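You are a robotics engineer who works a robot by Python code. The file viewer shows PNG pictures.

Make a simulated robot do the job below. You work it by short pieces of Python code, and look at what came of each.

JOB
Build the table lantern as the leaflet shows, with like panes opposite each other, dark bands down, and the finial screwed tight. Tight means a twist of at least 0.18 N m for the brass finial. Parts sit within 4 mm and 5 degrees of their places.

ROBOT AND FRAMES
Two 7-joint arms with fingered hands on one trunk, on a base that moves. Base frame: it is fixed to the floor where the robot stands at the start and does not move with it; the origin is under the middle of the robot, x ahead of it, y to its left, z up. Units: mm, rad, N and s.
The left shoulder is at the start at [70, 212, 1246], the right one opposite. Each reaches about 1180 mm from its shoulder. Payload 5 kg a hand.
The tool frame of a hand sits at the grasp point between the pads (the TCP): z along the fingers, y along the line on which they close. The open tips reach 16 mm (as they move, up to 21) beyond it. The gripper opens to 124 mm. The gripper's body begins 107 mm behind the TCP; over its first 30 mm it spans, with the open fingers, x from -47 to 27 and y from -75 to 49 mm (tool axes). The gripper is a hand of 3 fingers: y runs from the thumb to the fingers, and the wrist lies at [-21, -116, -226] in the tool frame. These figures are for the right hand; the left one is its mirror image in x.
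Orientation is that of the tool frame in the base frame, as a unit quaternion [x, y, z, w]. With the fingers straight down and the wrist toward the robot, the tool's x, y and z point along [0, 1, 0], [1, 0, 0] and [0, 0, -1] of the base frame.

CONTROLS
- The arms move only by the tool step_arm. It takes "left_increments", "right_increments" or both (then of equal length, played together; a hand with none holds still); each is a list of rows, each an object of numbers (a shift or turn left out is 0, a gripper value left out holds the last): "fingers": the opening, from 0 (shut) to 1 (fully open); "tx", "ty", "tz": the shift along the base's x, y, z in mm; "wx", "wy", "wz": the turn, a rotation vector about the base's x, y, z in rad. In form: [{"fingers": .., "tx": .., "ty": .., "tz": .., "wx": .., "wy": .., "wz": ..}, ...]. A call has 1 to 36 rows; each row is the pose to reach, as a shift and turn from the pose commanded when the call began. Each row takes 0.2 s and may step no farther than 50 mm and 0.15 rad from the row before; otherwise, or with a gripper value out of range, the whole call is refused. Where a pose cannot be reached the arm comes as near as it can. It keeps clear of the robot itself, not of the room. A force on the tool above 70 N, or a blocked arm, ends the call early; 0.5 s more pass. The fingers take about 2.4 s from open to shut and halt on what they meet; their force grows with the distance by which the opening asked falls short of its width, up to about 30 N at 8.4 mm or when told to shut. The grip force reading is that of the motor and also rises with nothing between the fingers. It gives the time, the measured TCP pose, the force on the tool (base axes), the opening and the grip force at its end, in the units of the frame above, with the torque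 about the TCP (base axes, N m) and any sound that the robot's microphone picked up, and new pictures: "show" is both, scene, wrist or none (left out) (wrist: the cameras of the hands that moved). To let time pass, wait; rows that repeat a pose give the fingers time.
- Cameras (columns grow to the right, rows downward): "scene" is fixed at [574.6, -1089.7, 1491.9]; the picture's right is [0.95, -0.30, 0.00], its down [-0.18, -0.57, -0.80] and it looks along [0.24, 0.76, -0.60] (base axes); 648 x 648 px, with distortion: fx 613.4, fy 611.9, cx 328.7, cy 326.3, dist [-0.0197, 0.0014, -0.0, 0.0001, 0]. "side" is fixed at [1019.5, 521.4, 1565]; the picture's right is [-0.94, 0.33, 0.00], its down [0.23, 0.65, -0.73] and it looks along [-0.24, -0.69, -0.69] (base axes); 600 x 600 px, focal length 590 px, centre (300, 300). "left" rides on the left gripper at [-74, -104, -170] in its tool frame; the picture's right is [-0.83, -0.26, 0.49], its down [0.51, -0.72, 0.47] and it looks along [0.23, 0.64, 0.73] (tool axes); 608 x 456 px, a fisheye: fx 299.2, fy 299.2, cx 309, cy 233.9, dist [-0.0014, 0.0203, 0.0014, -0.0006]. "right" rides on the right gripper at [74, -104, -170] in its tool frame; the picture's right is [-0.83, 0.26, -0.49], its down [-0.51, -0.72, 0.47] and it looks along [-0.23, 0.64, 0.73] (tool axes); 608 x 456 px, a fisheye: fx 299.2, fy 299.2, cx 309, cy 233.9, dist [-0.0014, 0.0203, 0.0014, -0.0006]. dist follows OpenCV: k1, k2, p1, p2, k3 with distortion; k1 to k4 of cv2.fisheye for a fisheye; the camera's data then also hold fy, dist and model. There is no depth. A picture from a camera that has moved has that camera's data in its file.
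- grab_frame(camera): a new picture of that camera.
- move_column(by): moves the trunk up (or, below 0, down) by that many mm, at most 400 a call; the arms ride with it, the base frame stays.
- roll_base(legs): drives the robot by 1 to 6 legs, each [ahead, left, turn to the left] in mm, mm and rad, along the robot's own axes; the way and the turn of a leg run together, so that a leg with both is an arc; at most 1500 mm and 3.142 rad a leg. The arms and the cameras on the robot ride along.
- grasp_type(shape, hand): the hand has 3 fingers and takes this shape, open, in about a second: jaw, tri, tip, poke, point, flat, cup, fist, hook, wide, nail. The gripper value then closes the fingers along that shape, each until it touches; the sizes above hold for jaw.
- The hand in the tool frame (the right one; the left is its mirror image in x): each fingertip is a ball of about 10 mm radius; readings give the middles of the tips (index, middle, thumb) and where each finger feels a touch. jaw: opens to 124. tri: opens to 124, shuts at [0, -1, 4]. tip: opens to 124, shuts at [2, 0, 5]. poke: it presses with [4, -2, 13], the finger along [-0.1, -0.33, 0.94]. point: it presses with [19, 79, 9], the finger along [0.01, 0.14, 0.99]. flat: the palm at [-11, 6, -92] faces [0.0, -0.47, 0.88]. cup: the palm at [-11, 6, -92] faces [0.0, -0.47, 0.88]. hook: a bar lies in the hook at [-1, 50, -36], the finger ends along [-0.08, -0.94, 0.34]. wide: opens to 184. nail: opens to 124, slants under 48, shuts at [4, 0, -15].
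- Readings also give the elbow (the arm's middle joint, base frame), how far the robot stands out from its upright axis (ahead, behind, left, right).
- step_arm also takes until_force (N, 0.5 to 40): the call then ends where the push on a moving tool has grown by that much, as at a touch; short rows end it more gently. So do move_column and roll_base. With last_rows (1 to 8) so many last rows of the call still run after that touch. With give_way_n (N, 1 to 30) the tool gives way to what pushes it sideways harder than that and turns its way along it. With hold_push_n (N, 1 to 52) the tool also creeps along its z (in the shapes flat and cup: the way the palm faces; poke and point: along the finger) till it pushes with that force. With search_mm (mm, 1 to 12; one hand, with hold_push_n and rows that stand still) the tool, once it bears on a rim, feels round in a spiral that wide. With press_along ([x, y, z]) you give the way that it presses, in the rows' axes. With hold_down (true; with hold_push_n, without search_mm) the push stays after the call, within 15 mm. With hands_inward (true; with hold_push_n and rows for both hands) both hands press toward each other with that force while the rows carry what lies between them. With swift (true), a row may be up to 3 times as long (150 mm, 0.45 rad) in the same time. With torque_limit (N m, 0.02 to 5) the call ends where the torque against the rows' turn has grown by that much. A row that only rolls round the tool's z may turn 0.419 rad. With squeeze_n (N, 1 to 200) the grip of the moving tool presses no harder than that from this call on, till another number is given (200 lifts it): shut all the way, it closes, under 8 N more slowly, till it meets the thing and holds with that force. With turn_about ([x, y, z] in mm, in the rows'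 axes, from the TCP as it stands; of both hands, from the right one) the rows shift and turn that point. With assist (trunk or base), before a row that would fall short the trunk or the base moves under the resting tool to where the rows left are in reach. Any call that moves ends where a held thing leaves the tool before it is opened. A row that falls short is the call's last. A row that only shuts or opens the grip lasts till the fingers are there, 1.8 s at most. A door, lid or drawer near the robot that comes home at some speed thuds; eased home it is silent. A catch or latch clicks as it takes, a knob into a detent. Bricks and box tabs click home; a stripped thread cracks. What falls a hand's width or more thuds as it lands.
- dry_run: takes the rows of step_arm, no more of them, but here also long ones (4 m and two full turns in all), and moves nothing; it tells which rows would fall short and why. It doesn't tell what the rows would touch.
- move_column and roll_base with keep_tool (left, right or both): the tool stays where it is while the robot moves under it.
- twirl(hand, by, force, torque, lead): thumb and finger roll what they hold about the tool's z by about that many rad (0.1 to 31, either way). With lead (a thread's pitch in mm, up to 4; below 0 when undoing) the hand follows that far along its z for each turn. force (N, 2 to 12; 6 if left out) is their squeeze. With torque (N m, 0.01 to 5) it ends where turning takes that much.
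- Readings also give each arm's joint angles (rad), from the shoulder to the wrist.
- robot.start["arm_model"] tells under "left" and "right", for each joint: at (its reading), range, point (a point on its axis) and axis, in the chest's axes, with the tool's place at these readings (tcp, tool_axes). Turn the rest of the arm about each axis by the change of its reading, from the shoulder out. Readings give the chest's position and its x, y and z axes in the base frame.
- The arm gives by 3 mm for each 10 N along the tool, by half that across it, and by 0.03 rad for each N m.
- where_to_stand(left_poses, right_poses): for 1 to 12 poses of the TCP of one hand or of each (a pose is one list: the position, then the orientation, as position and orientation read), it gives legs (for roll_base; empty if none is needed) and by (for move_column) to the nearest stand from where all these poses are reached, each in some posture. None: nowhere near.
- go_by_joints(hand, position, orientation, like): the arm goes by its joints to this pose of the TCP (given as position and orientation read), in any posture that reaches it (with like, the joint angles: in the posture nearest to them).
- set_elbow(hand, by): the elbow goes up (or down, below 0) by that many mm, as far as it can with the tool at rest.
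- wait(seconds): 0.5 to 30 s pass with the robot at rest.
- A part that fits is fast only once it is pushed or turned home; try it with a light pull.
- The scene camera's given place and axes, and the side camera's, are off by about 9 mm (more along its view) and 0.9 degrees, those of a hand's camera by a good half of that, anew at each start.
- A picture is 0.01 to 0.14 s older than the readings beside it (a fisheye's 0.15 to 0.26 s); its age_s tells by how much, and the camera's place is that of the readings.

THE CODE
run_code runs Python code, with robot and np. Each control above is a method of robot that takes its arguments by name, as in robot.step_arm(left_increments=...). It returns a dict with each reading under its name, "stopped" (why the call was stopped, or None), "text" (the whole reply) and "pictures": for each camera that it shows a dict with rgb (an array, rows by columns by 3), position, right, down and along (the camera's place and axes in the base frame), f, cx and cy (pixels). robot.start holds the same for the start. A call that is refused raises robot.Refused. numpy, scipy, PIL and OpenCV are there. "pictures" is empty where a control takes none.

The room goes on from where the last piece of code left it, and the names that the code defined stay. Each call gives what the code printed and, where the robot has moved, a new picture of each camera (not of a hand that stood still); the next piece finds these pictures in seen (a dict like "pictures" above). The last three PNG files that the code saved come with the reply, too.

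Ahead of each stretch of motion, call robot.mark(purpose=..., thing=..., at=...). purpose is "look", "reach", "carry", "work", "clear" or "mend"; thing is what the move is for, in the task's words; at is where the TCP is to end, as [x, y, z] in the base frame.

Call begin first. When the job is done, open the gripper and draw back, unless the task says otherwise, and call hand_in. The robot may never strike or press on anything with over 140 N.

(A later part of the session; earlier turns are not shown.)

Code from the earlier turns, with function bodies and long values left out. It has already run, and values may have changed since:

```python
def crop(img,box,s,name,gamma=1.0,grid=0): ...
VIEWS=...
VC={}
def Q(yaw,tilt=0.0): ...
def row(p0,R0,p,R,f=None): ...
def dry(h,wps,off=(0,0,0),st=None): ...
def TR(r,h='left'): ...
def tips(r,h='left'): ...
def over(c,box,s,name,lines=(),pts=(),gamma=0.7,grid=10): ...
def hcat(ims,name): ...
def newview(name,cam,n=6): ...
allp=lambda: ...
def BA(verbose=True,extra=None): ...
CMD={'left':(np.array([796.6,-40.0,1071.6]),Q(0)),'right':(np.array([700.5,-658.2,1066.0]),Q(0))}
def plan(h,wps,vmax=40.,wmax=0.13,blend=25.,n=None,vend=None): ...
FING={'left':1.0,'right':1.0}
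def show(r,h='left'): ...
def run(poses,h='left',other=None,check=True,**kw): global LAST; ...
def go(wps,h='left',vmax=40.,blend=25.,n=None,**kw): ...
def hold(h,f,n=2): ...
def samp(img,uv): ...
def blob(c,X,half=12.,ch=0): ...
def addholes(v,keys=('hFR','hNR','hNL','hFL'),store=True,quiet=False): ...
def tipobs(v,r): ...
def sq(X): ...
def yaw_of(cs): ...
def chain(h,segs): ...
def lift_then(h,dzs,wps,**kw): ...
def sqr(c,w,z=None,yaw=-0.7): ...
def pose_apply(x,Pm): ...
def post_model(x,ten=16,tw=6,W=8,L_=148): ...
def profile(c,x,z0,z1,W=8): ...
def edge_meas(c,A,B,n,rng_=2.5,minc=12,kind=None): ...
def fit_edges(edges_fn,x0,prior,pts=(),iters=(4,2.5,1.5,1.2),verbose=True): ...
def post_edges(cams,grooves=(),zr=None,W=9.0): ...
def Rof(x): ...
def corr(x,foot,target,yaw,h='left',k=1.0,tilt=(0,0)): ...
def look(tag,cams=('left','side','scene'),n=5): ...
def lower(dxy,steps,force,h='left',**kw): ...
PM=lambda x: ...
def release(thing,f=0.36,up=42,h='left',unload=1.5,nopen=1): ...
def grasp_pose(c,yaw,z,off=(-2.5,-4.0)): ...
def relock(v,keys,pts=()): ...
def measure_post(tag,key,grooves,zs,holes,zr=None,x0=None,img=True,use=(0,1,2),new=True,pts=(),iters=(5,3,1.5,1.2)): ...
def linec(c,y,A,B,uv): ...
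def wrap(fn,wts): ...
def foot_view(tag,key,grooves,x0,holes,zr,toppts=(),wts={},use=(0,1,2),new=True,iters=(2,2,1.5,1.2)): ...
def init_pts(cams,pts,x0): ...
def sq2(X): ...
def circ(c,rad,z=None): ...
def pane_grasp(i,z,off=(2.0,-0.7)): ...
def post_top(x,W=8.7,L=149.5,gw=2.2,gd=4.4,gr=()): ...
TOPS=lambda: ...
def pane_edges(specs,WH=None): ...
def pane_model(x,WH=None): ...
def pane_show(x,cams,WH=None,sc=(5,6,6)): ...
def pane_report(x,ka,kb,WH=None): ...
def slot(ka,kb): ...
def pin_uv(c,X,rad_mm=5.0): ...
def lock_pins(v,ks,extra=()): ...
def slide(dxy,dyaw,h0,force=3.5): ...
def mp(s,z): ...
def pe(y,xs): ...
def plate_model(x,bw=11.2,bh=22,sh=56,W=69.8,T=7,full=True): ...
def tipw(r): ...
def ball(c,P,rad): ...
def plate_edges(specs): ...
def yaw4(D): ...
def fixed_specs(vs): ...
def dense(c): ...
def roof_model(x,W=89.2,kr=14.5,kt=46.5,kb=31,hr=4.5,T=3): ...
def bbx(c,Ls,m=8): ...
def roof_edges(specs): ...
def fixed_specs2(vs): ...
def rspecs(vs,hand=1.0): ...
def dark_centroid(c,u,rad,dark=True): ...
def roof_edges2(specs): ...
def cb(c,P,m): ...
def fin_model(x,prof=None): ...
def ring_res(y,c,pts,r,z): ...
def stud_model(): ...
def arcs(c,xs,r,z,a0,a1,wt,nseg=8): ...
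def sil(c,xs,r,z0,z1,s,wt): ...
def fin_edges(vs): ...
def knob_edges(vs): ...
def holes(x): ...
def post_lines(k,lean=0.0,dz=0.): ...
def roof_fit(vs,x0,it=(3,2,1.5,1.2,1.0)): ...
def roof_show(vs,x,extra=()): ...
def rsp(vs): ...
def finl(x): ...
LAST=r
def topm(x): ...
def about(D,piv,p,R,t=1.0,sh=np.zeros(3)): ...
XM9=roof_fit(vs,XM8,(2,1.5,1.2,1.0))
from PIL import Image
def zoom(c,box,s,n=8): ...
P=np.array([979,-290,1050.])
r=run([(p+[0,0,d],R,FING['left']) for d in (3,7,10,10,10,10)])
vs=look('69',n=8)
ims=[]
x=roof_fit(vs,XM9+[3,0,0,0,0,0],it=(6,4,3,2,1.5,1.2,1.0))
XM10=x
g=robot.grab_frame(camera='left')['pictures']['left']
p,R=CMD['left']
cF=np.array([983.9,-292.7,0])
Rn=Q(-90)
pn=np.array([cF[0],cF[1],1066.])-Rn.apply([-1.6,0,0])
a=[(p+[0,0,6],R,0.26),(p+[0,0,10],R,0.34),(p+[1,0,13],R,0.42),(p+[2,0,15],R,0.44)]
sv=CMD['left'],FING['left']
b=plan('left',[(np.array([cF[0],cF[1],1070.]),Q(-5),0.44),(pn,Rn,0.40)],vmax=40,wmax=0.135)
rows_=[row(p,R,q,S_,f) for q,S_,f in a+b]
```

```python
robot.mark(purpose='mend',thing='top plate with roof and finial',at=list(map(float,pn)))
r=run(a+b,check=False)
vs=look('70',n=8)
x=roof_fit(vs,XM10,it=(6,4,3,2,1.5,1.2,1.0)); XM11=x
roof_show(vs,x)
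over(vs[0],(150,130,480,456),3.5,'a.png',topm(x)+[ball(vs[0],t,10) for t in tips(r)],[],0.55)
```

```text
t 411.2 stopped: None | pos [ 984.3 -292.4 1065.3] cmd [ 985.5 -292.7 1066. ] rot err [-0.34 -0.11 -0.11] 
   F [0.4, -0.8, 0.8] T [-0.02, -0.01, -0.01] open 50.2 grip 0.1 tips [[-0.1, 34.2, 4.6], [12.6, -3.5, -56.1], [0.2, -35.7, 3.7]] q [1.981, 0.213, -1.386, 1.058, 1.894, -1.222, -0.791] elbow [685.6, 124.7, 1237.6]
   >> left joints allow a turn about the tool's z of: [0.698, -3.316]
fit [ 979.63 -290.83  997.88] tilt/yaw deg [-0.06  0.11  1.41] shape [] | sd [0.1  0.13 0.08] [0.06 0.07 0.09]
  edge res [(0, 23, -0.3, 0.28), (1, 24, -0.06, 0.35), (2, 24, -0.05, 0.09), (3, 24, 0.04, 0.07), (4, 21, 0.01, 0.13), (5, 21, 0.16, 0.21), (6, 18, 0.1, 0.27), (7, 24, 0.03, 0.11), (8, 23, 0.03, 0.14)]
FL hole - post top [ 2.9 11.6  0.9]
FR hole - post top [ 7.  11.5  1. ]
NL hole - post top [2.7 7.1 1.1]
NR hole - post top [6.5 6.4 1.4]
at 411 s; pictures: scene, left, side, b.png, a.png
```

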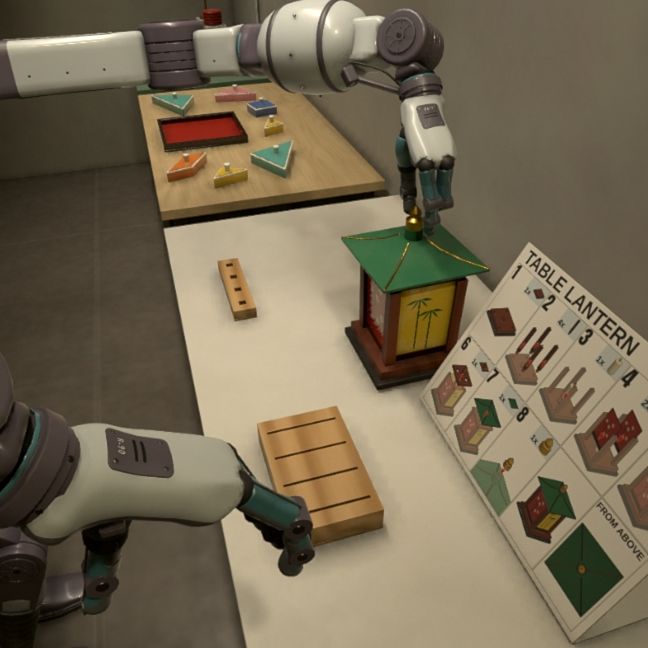

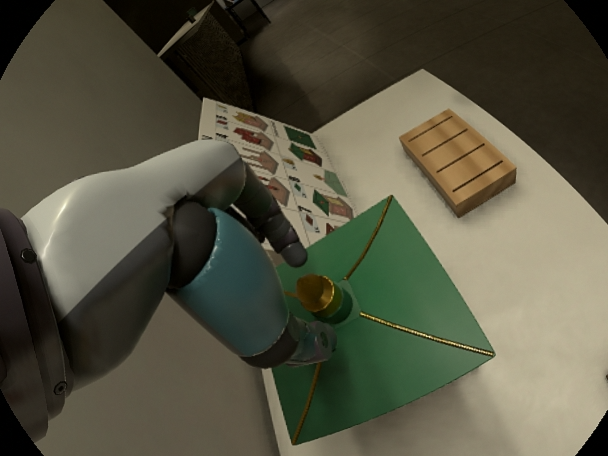

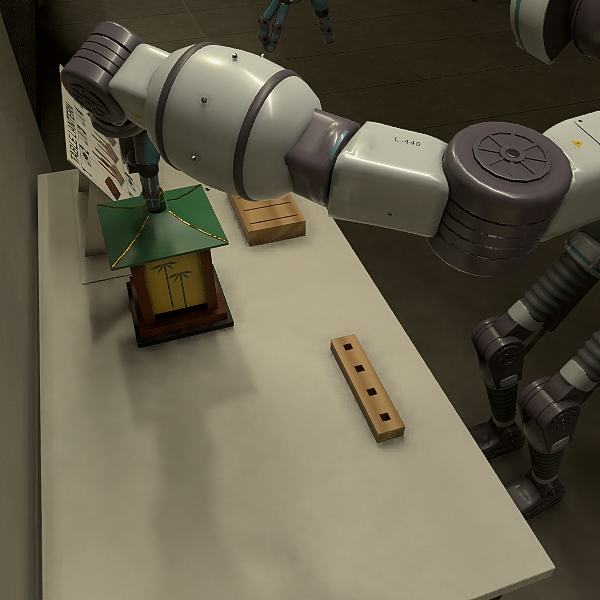

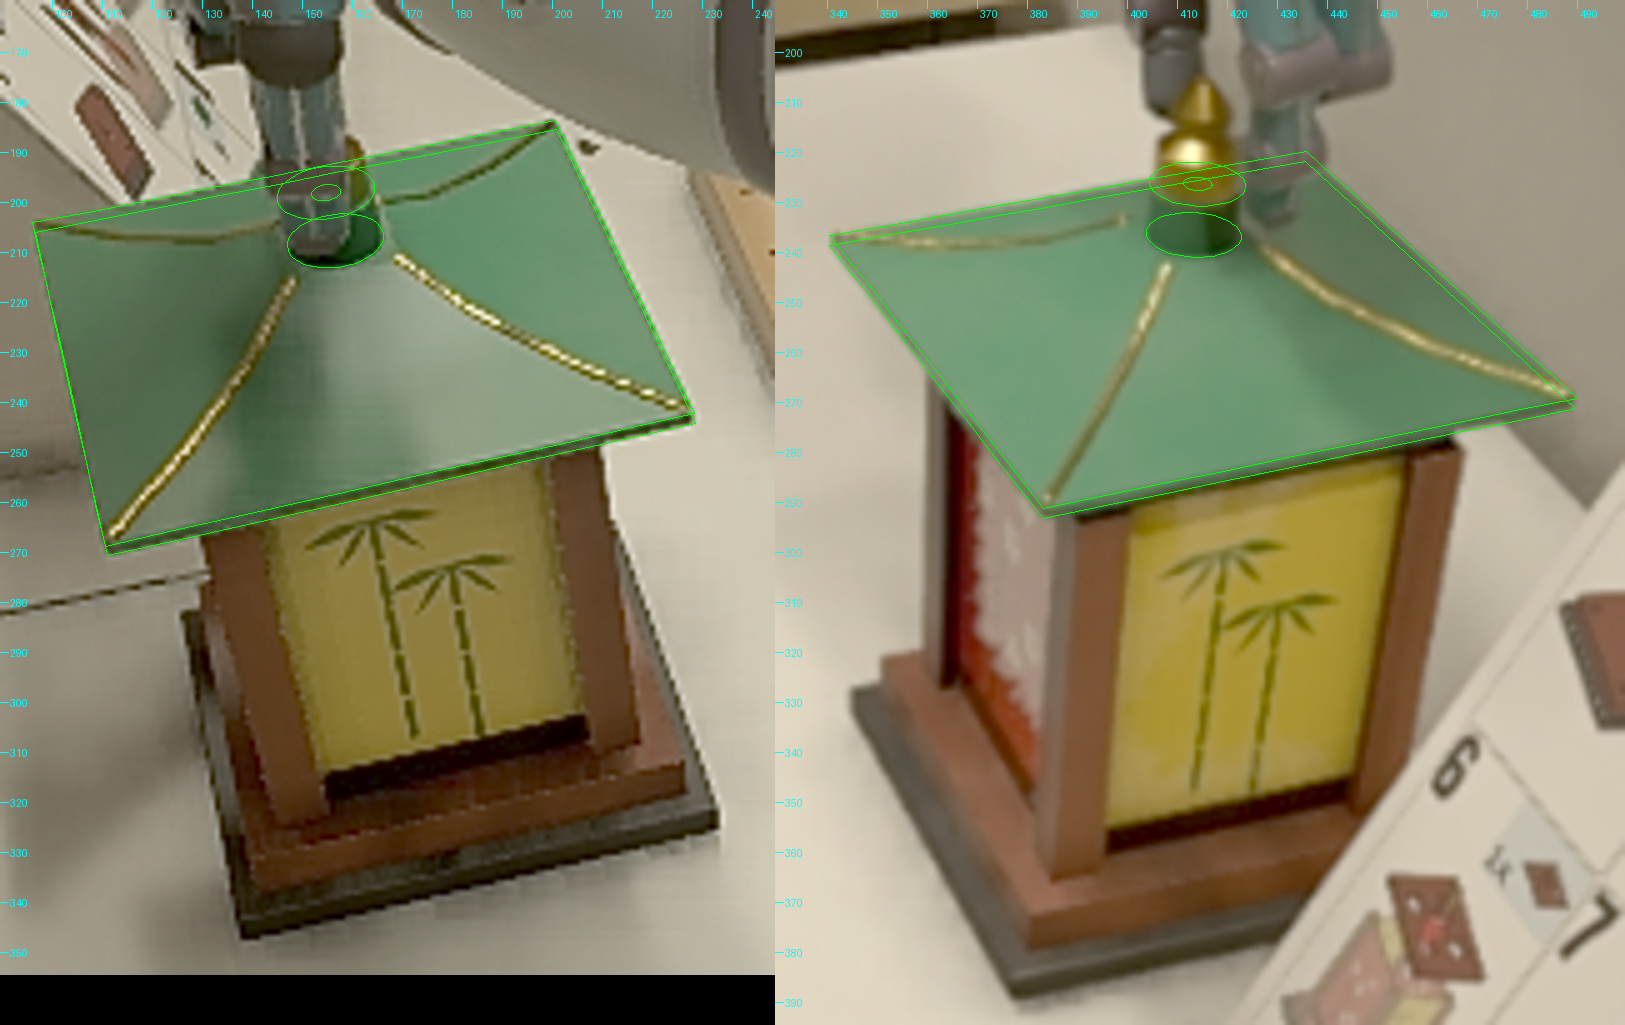

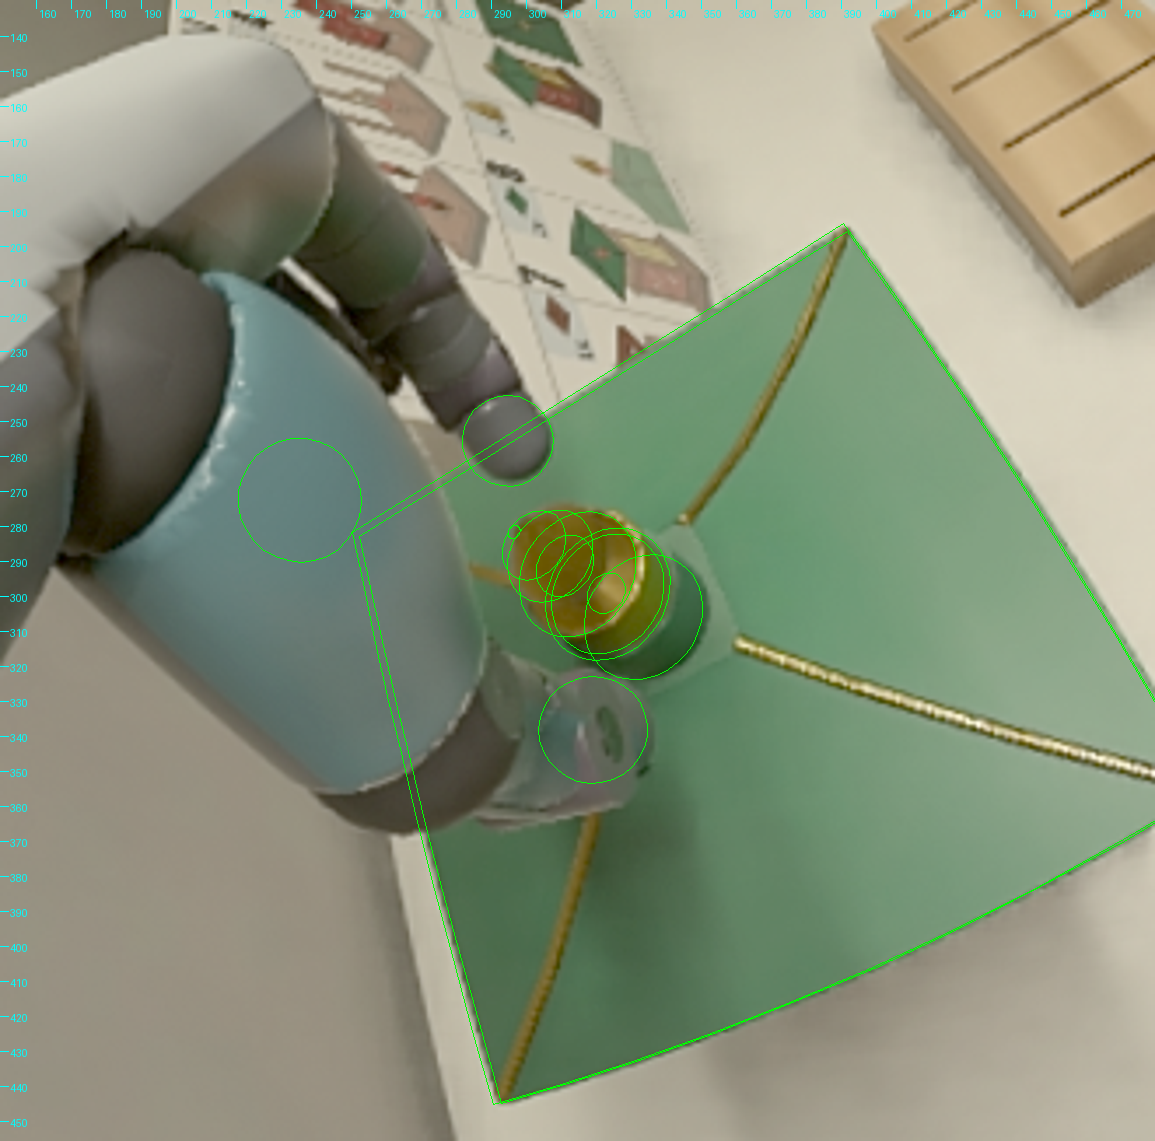

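```python
R=Q(-90)
pg=np.array([979.6+1.6+0.6,-291.5,1055.3])
robot.mark(purpose='mend',thing='top plate with roof and finial',at=list(map(float,pg)))
p0=CMD['left'][0]
r=run([(p0+(pg-p0)*0.4,R,0.37),(p0+(pg-p0)*0.85,R,0.33),(pg,R,0.30),(pg,R,0.30)])
r=run([(pg,R,0.12)]*4,squeeze_n=9,check=False)
def bad(r):
    return r['left_ft_force'][2]>7 or abs(TR(r)[0][2]-CMD['left'][0][2])>4
if not bad(r):
    r=robot.wait(seconds=1.0); LAST=r; show(r)
if bad(r):
    print('creeping: open'); r=run([(pg+[0,0,3],R,0.3),(pg+[0,0,5],R,0.36),(pg+[0,0,5],R,0.36)],check=False)
```

```text
t 412.5 stopped: None | pos [ 982.6 -290.1 1053.3] cmd [ 981.8 -291.5 1055.3] rot err [-0.23 -0.11 -0.  ] 
   F [0.3, 0.0, -0.6] T [0.02, 0.0, -0.02] open 37.7 grip 0.1 tips [[-2.3, 26.0, 4.9], [12.0, -3.8, -57.4], [0.4, -28.2, 2.9]] q [1.967, 0.222, -1.388, 1.075, 1.883, -1.211, -0.787] elbow [686.9, 127.8, 1232.2]
   >> left joints allow a turn about the tool's z of: [0.873, -3.491]
t 414.7 stopped: None | pos [ 982.8 -290.6 1053.6] cmd [ 981.8 -291.5 1055.3] rot err [-0.23 -0.11 -0.  ] 
   F [2.0, 0.0, 2.3] T [-0.05, -0.01, 0.06] open 12.7 grip 2.9 tips [[-2.6, 12.8, 4.9], [11.8, -4.2, -67.7], [0.4, -15.1, 3.2]] q [1.967, 0.222, -1.388, 1.073, 1.883, -1.211, -0.785] elbow [686.9, 127.8, 1232.2]
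   >> left_mean force: [1.38, -0.42, 1.73]
   >> left joints allow a turn about the tool's z of: [0.873, -3.491]
t 415.8 stopped: None | pos [ 982.6 -290.5 1053.5] cmd [ 981.8 -291.5 1055.3] rot err [-0.23 -0.11 -0.  ] 
   F [-0.4, -0.6, 0.3] T [-0.01, 0.01, 0.0] open 14.2 grip 0.0 tips [[-2.7, 17.3, 5.2], [12.9, -4.1, -57.3], [-0.5, -17.1, 3.5]] q [1.967, 0.222, -1.388, 1.075, 1.883, -1.211, -0.785] elbow [686.9, 127.8, 1232.2]
   >> left_mean force: [0.65, 0.17, 0.09]
at 416 s; pictures: scene, left, side
```

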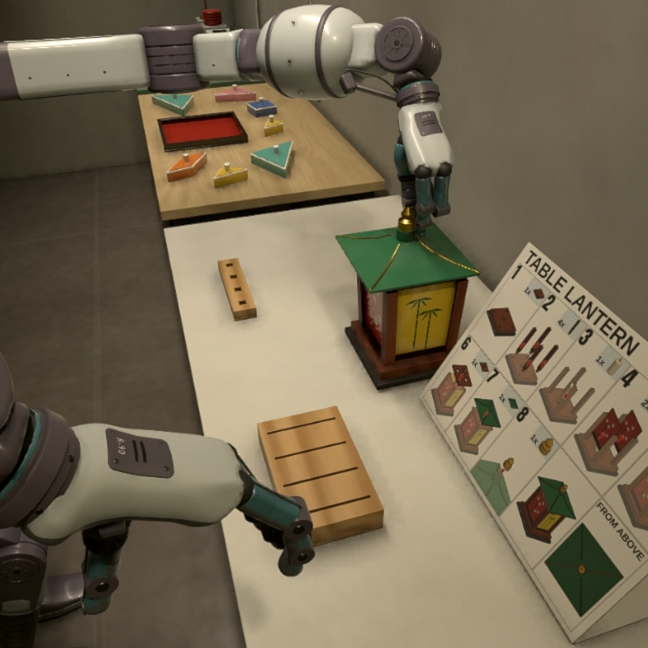

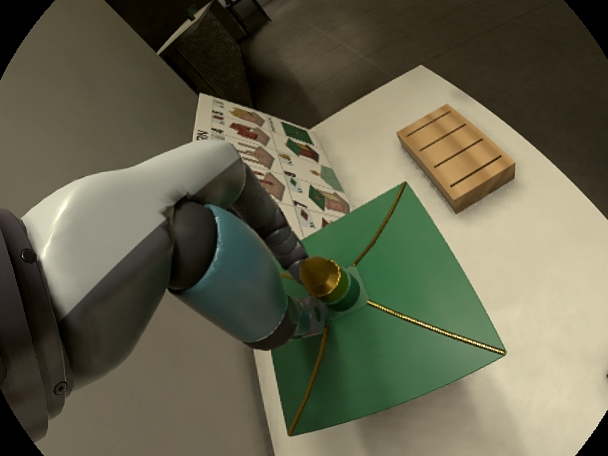

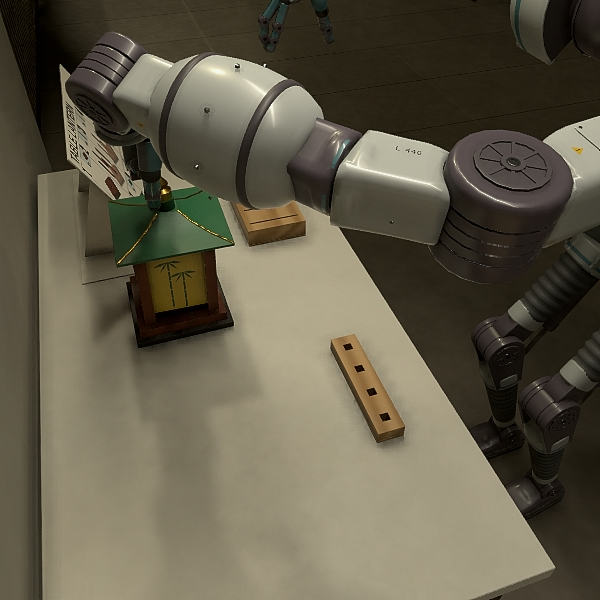

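```python
vs=look('71',n=8)
x=roof_fit(vs,XM11+[-13,0,0,0,0,0],it=(8,6,4,3,2,1.5,1.2,1.0)); XM12=x
roof_show(vs,x)
over(vs[0],(250,220,390,360),8,'a.png',topm(x)+[ball(vs[0],t,10) for t in tips(LAST)],[],0.55)
over(vs[2],(385,185,450,250),14,'c.png',[],[],0.55)
print(tips(LAST))
```

```text
fit [ 966.04 -290.13  998.12] tilt/yaw deg [ 0.24  0.09 -1.9 ] shape [] | sd [0.1  0.16 0.09] [0.07 0.1  0.1 ]
  edge res [(0, 21, -0.28, 0.31), (1, 24, -0.02, 0.35), (3, 18, 0.06, 0.06), (4, 23, -0.02, 0.28), (5, 20, 0.14, 0.15), (6, 14, 0.09, 0.28), (7, 24, 0.02, 0.11), (8, 23, 0.07, 0.11)]
FL hole - post top [-7.5  9.2  1.4]
FR hole - post top [-9.8  9.1  0.9]
NL hole - post top [-7.7 11.1  1.6]
NR hole - post top [-10.2  10.4   1.3]
[[ 979.91 -307.82 1048.36]
 [ 995.39 -286.17 1110.81]
 [ 982.11 -273.41 1049.93]]
at 417 s; pictures: b.png, a.png, c.png
```

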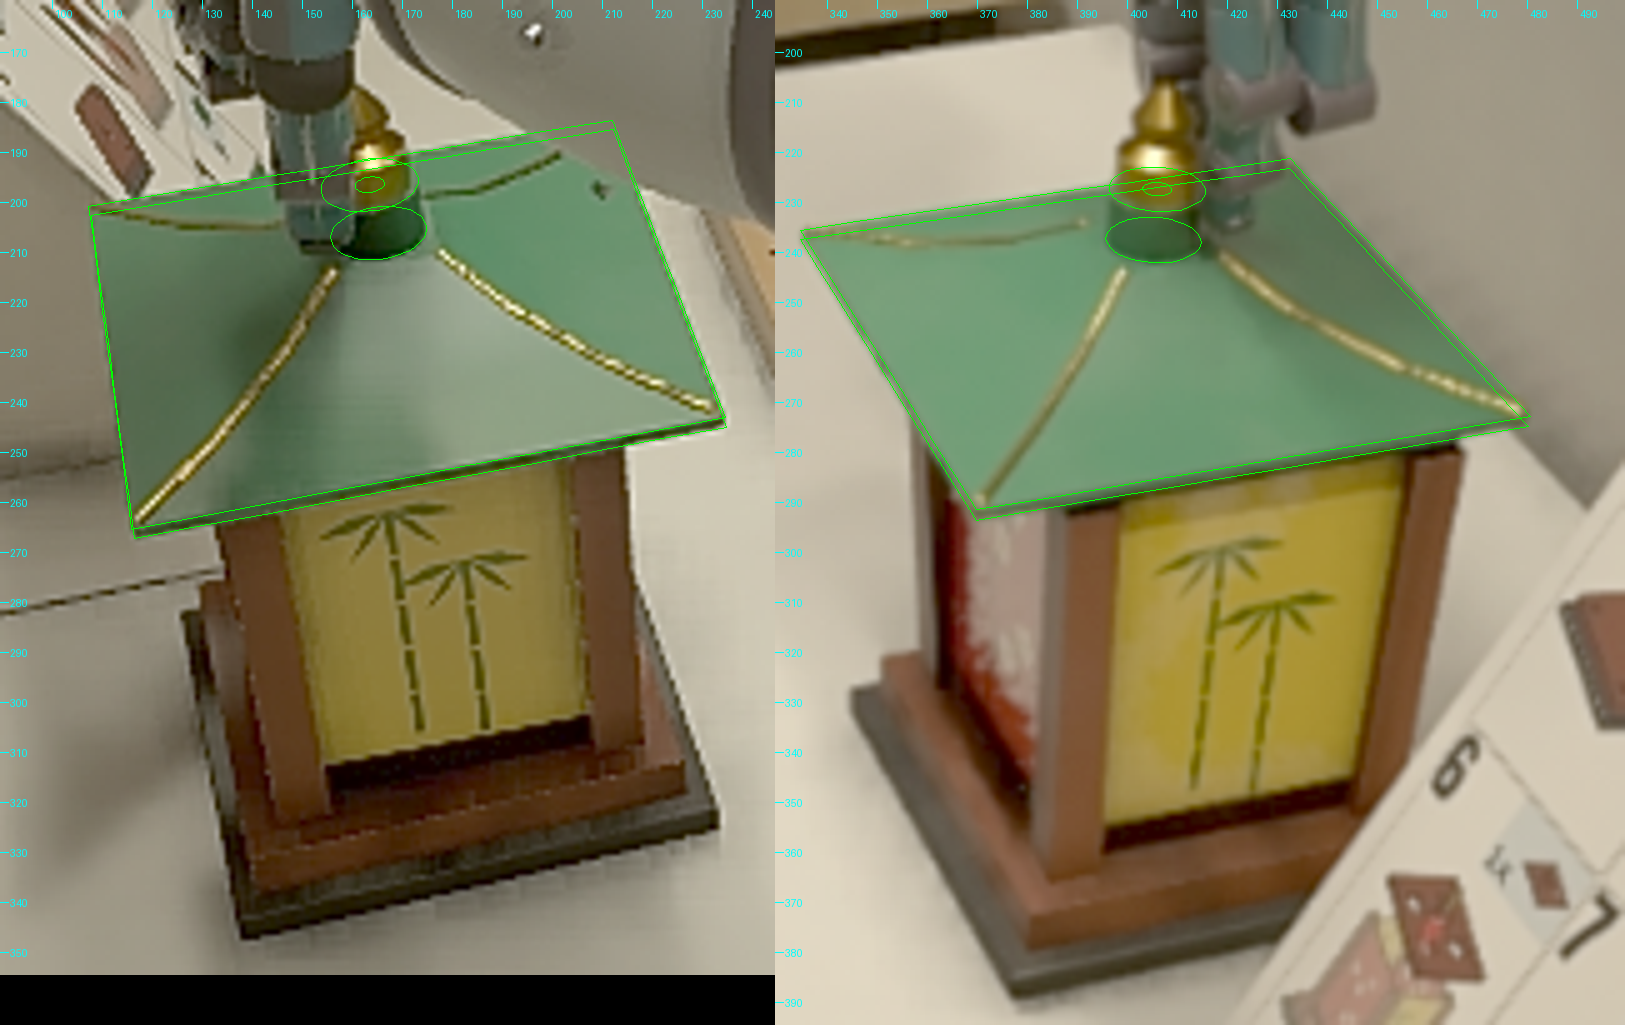

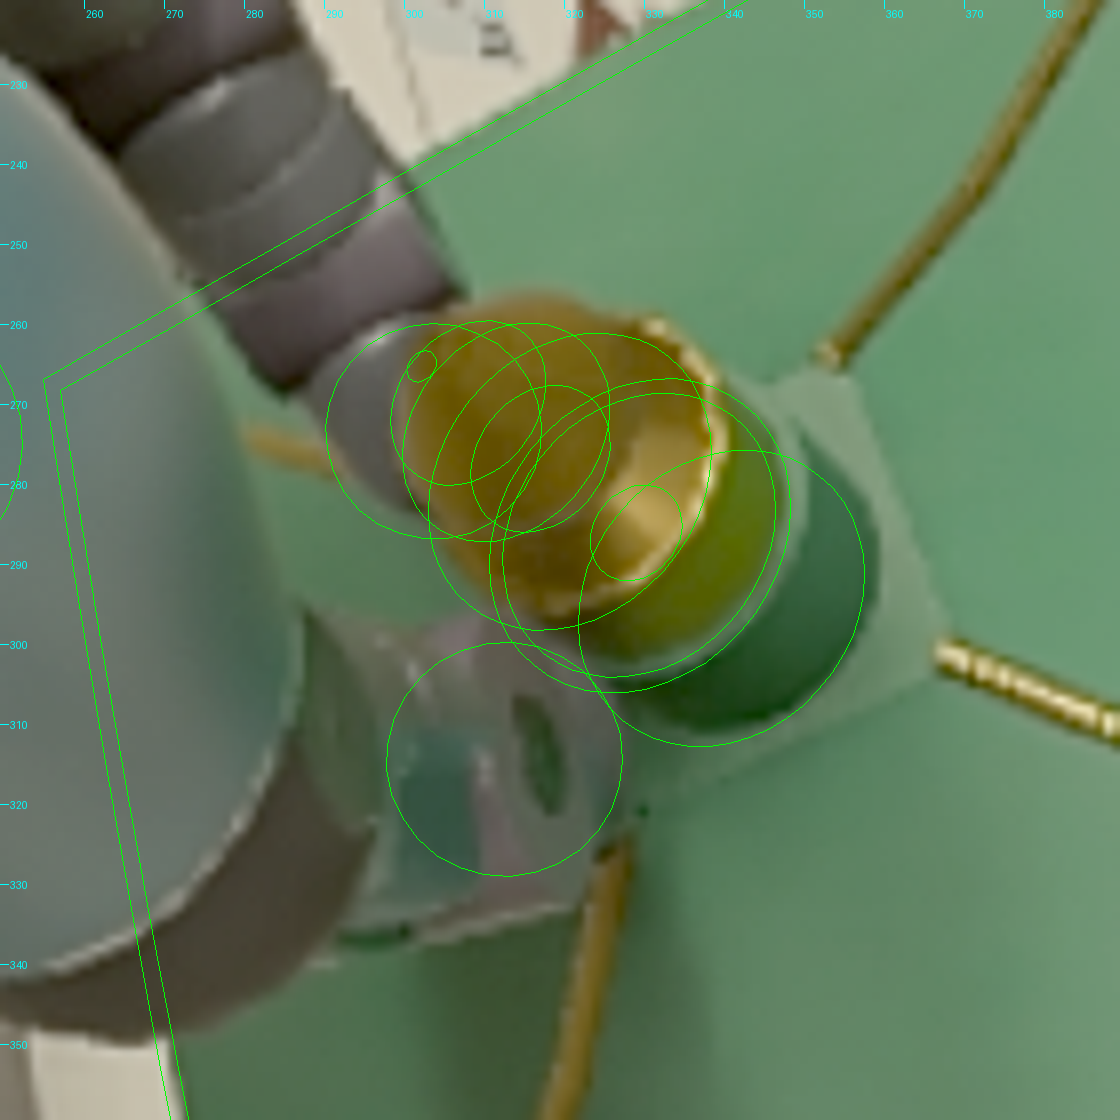

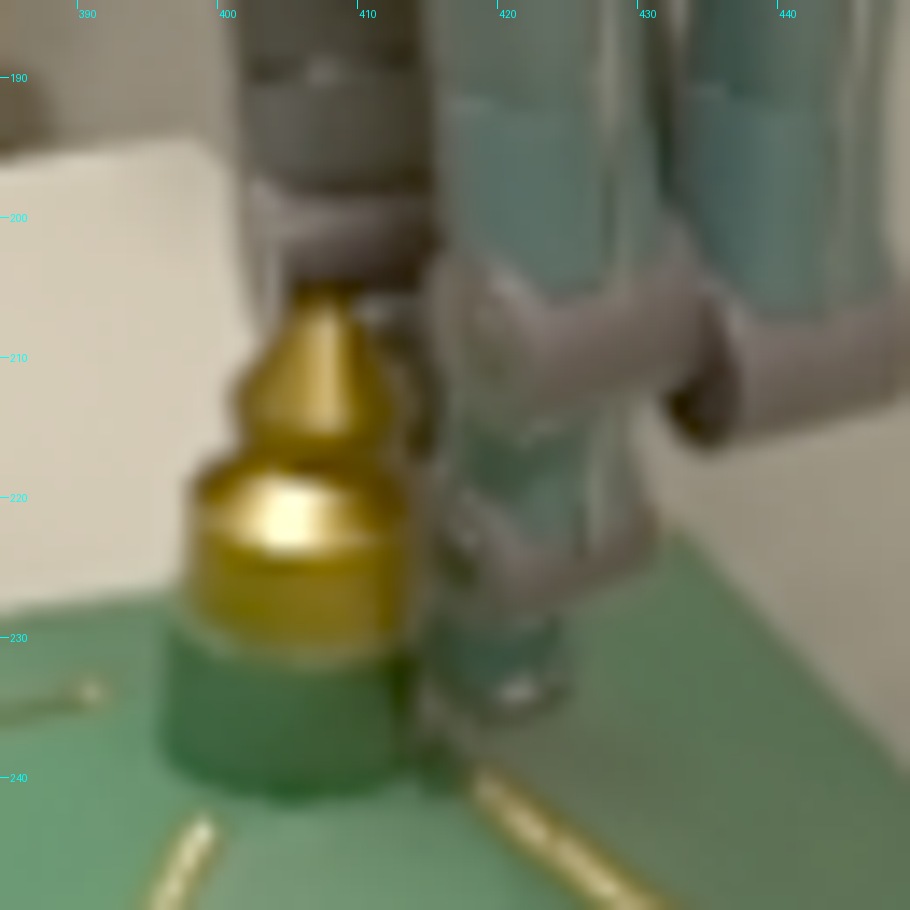

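```python
ks=[k for k in VIEWS if k.startswith('left') and k[4:].isdigit() and 44<=int(k[4:])<=71]
ks.sort(key=lambda k:int(k[4:]))
from PIL import ImageDraw
tiles=[]
for k in ks:
    im=crop(VC[k]['rgb'],(255,230,365,350),2.4,None,0.6)
    p=VIEWS[k][1]
    ImageDraw.Draw(im).text((2,2),k+' z%.1f'%p['position'][2]+' %.0f %.0f'%tuple(p['position'][:2]),fill=(255,255,255))
    tiles.append(im)
W,H=tiles[0].size; n=6
o=Image.new('RGB',(W*n,H*((len(tiles)+n-1)//n)))
for i,t in enumerate(tiles): o.paste(t,(W*(i%n),H*(i//n)))
o.save('a.png'); print(ks)
print(VIEWS['left71'][1]['position'], TR(LAST)[0])
```

```text
['left44', 'left45', 'left46', 'left47', 'left48', 'left49', 'left50', 'left51', 'left52', 'left53', 'left54', 'left55', 'left56', 'left57', 'left58', 'left59', 'left60', 'left61', 'left62', 'left63', 'left64', 'left65', 'left66', 'left67', 'left68', 'left69', 'left70', 'left71']
[ 908.6 -187.1 1224.2] [ 982.6 -290.5 1053.5]
at 417 s; pictures: a.png
```

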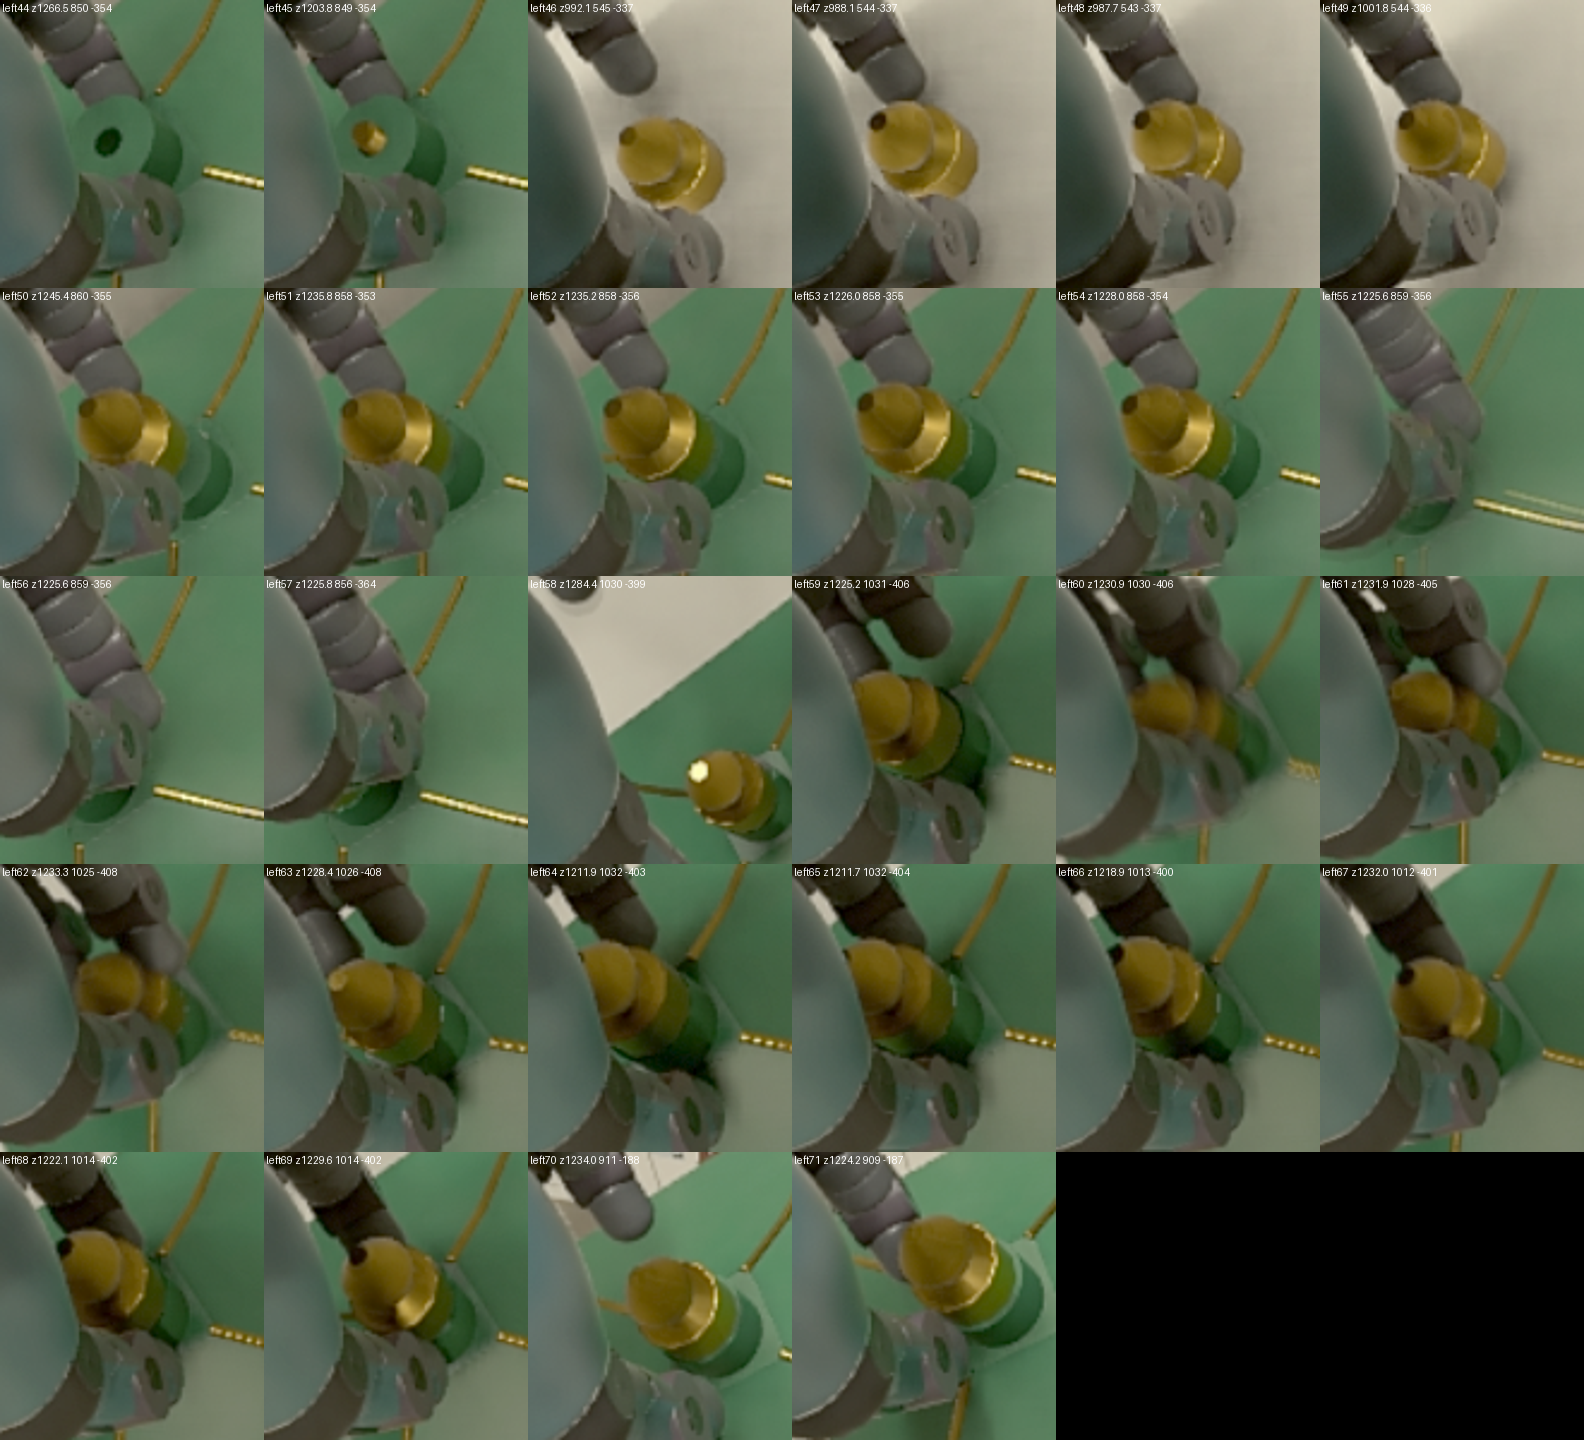

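```python
p,R=CMD['left']
pg2=np.array([979.9,-292.0,1057.6])
robot.mark(purpose='mend',thing='top plate with roof and finial',at=list(map(float,pg2)))
r=run([(p,R,0.19),(p+[0,0,1],R,0.25),(p+[0,0,2],R,0.30),(pg2,R,0.30),(pg2,R,0.30)],check=False)
vs=look('72',n=8)
x=roof_fit(vs,XM11+[-3,0,0,0,0,0],it=(8,6,4,3,2,1.5,1.2,1.0)); XM13=x
roof_show(vs,x)
over(vs[0],(150,130,520,456),3.2,'a.png',topm(x)+[ball(vs[0],t,10) for t in tips(r)],[],0.55)
```

```text
t 419.3 stopped: None | pos [ 980.3 -291.6 1055.5] cmd [ 979.9 -292.  1057.6] rot err [-0.23 -0.11 -0.  ] 
   F [-0.3, 0.5, 0.3] T [0.03, 0.0, 0.04] open 32.6 grip 0.0 tips [[-0.9, 26.8, 5.8], [12.9, -4.1, -57.3], [-0.3, -28.8, 4.4]] q [1.969, 0.225, -1.386, 1.086, 1.881, -1.211, -0.778] elbow [684.4, 132.9, 1233.3]
   >> left joints allow a turn about the tool's z of: [0.873, -3.491]
fit [ 969.1  -292.79  997.95] tilt/yaw deg [ 1.16 -0.28 -2.27] shape [] | sd [0.1  0.16 0.09] [0.07 0.1  0.11]
  edge res [(0, 24, -0.2, 0.23), (1, 18, -0.12, 0.16), (2, 8, 0.07, 0.15), (3, 20, -0.01, 0.12), (4, 21, -0.02, 0.2), (5, 22, 0.17, 0.33), (6, 13, 0.14, 0.18), (7, 24, -0.02, 0.13), (8, 23, 0.14, 0.26)]
FL hole - post top [-4.   6.4  2.5]
FR hole - post top [-7.   6.3  0.2]
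NL hole - post top [-4.2  9.   2.1]
NR hole - post top [-7.4  8.3 -0.1]
at 419 s; pictures: scene, left, side, b.png, a.png
```

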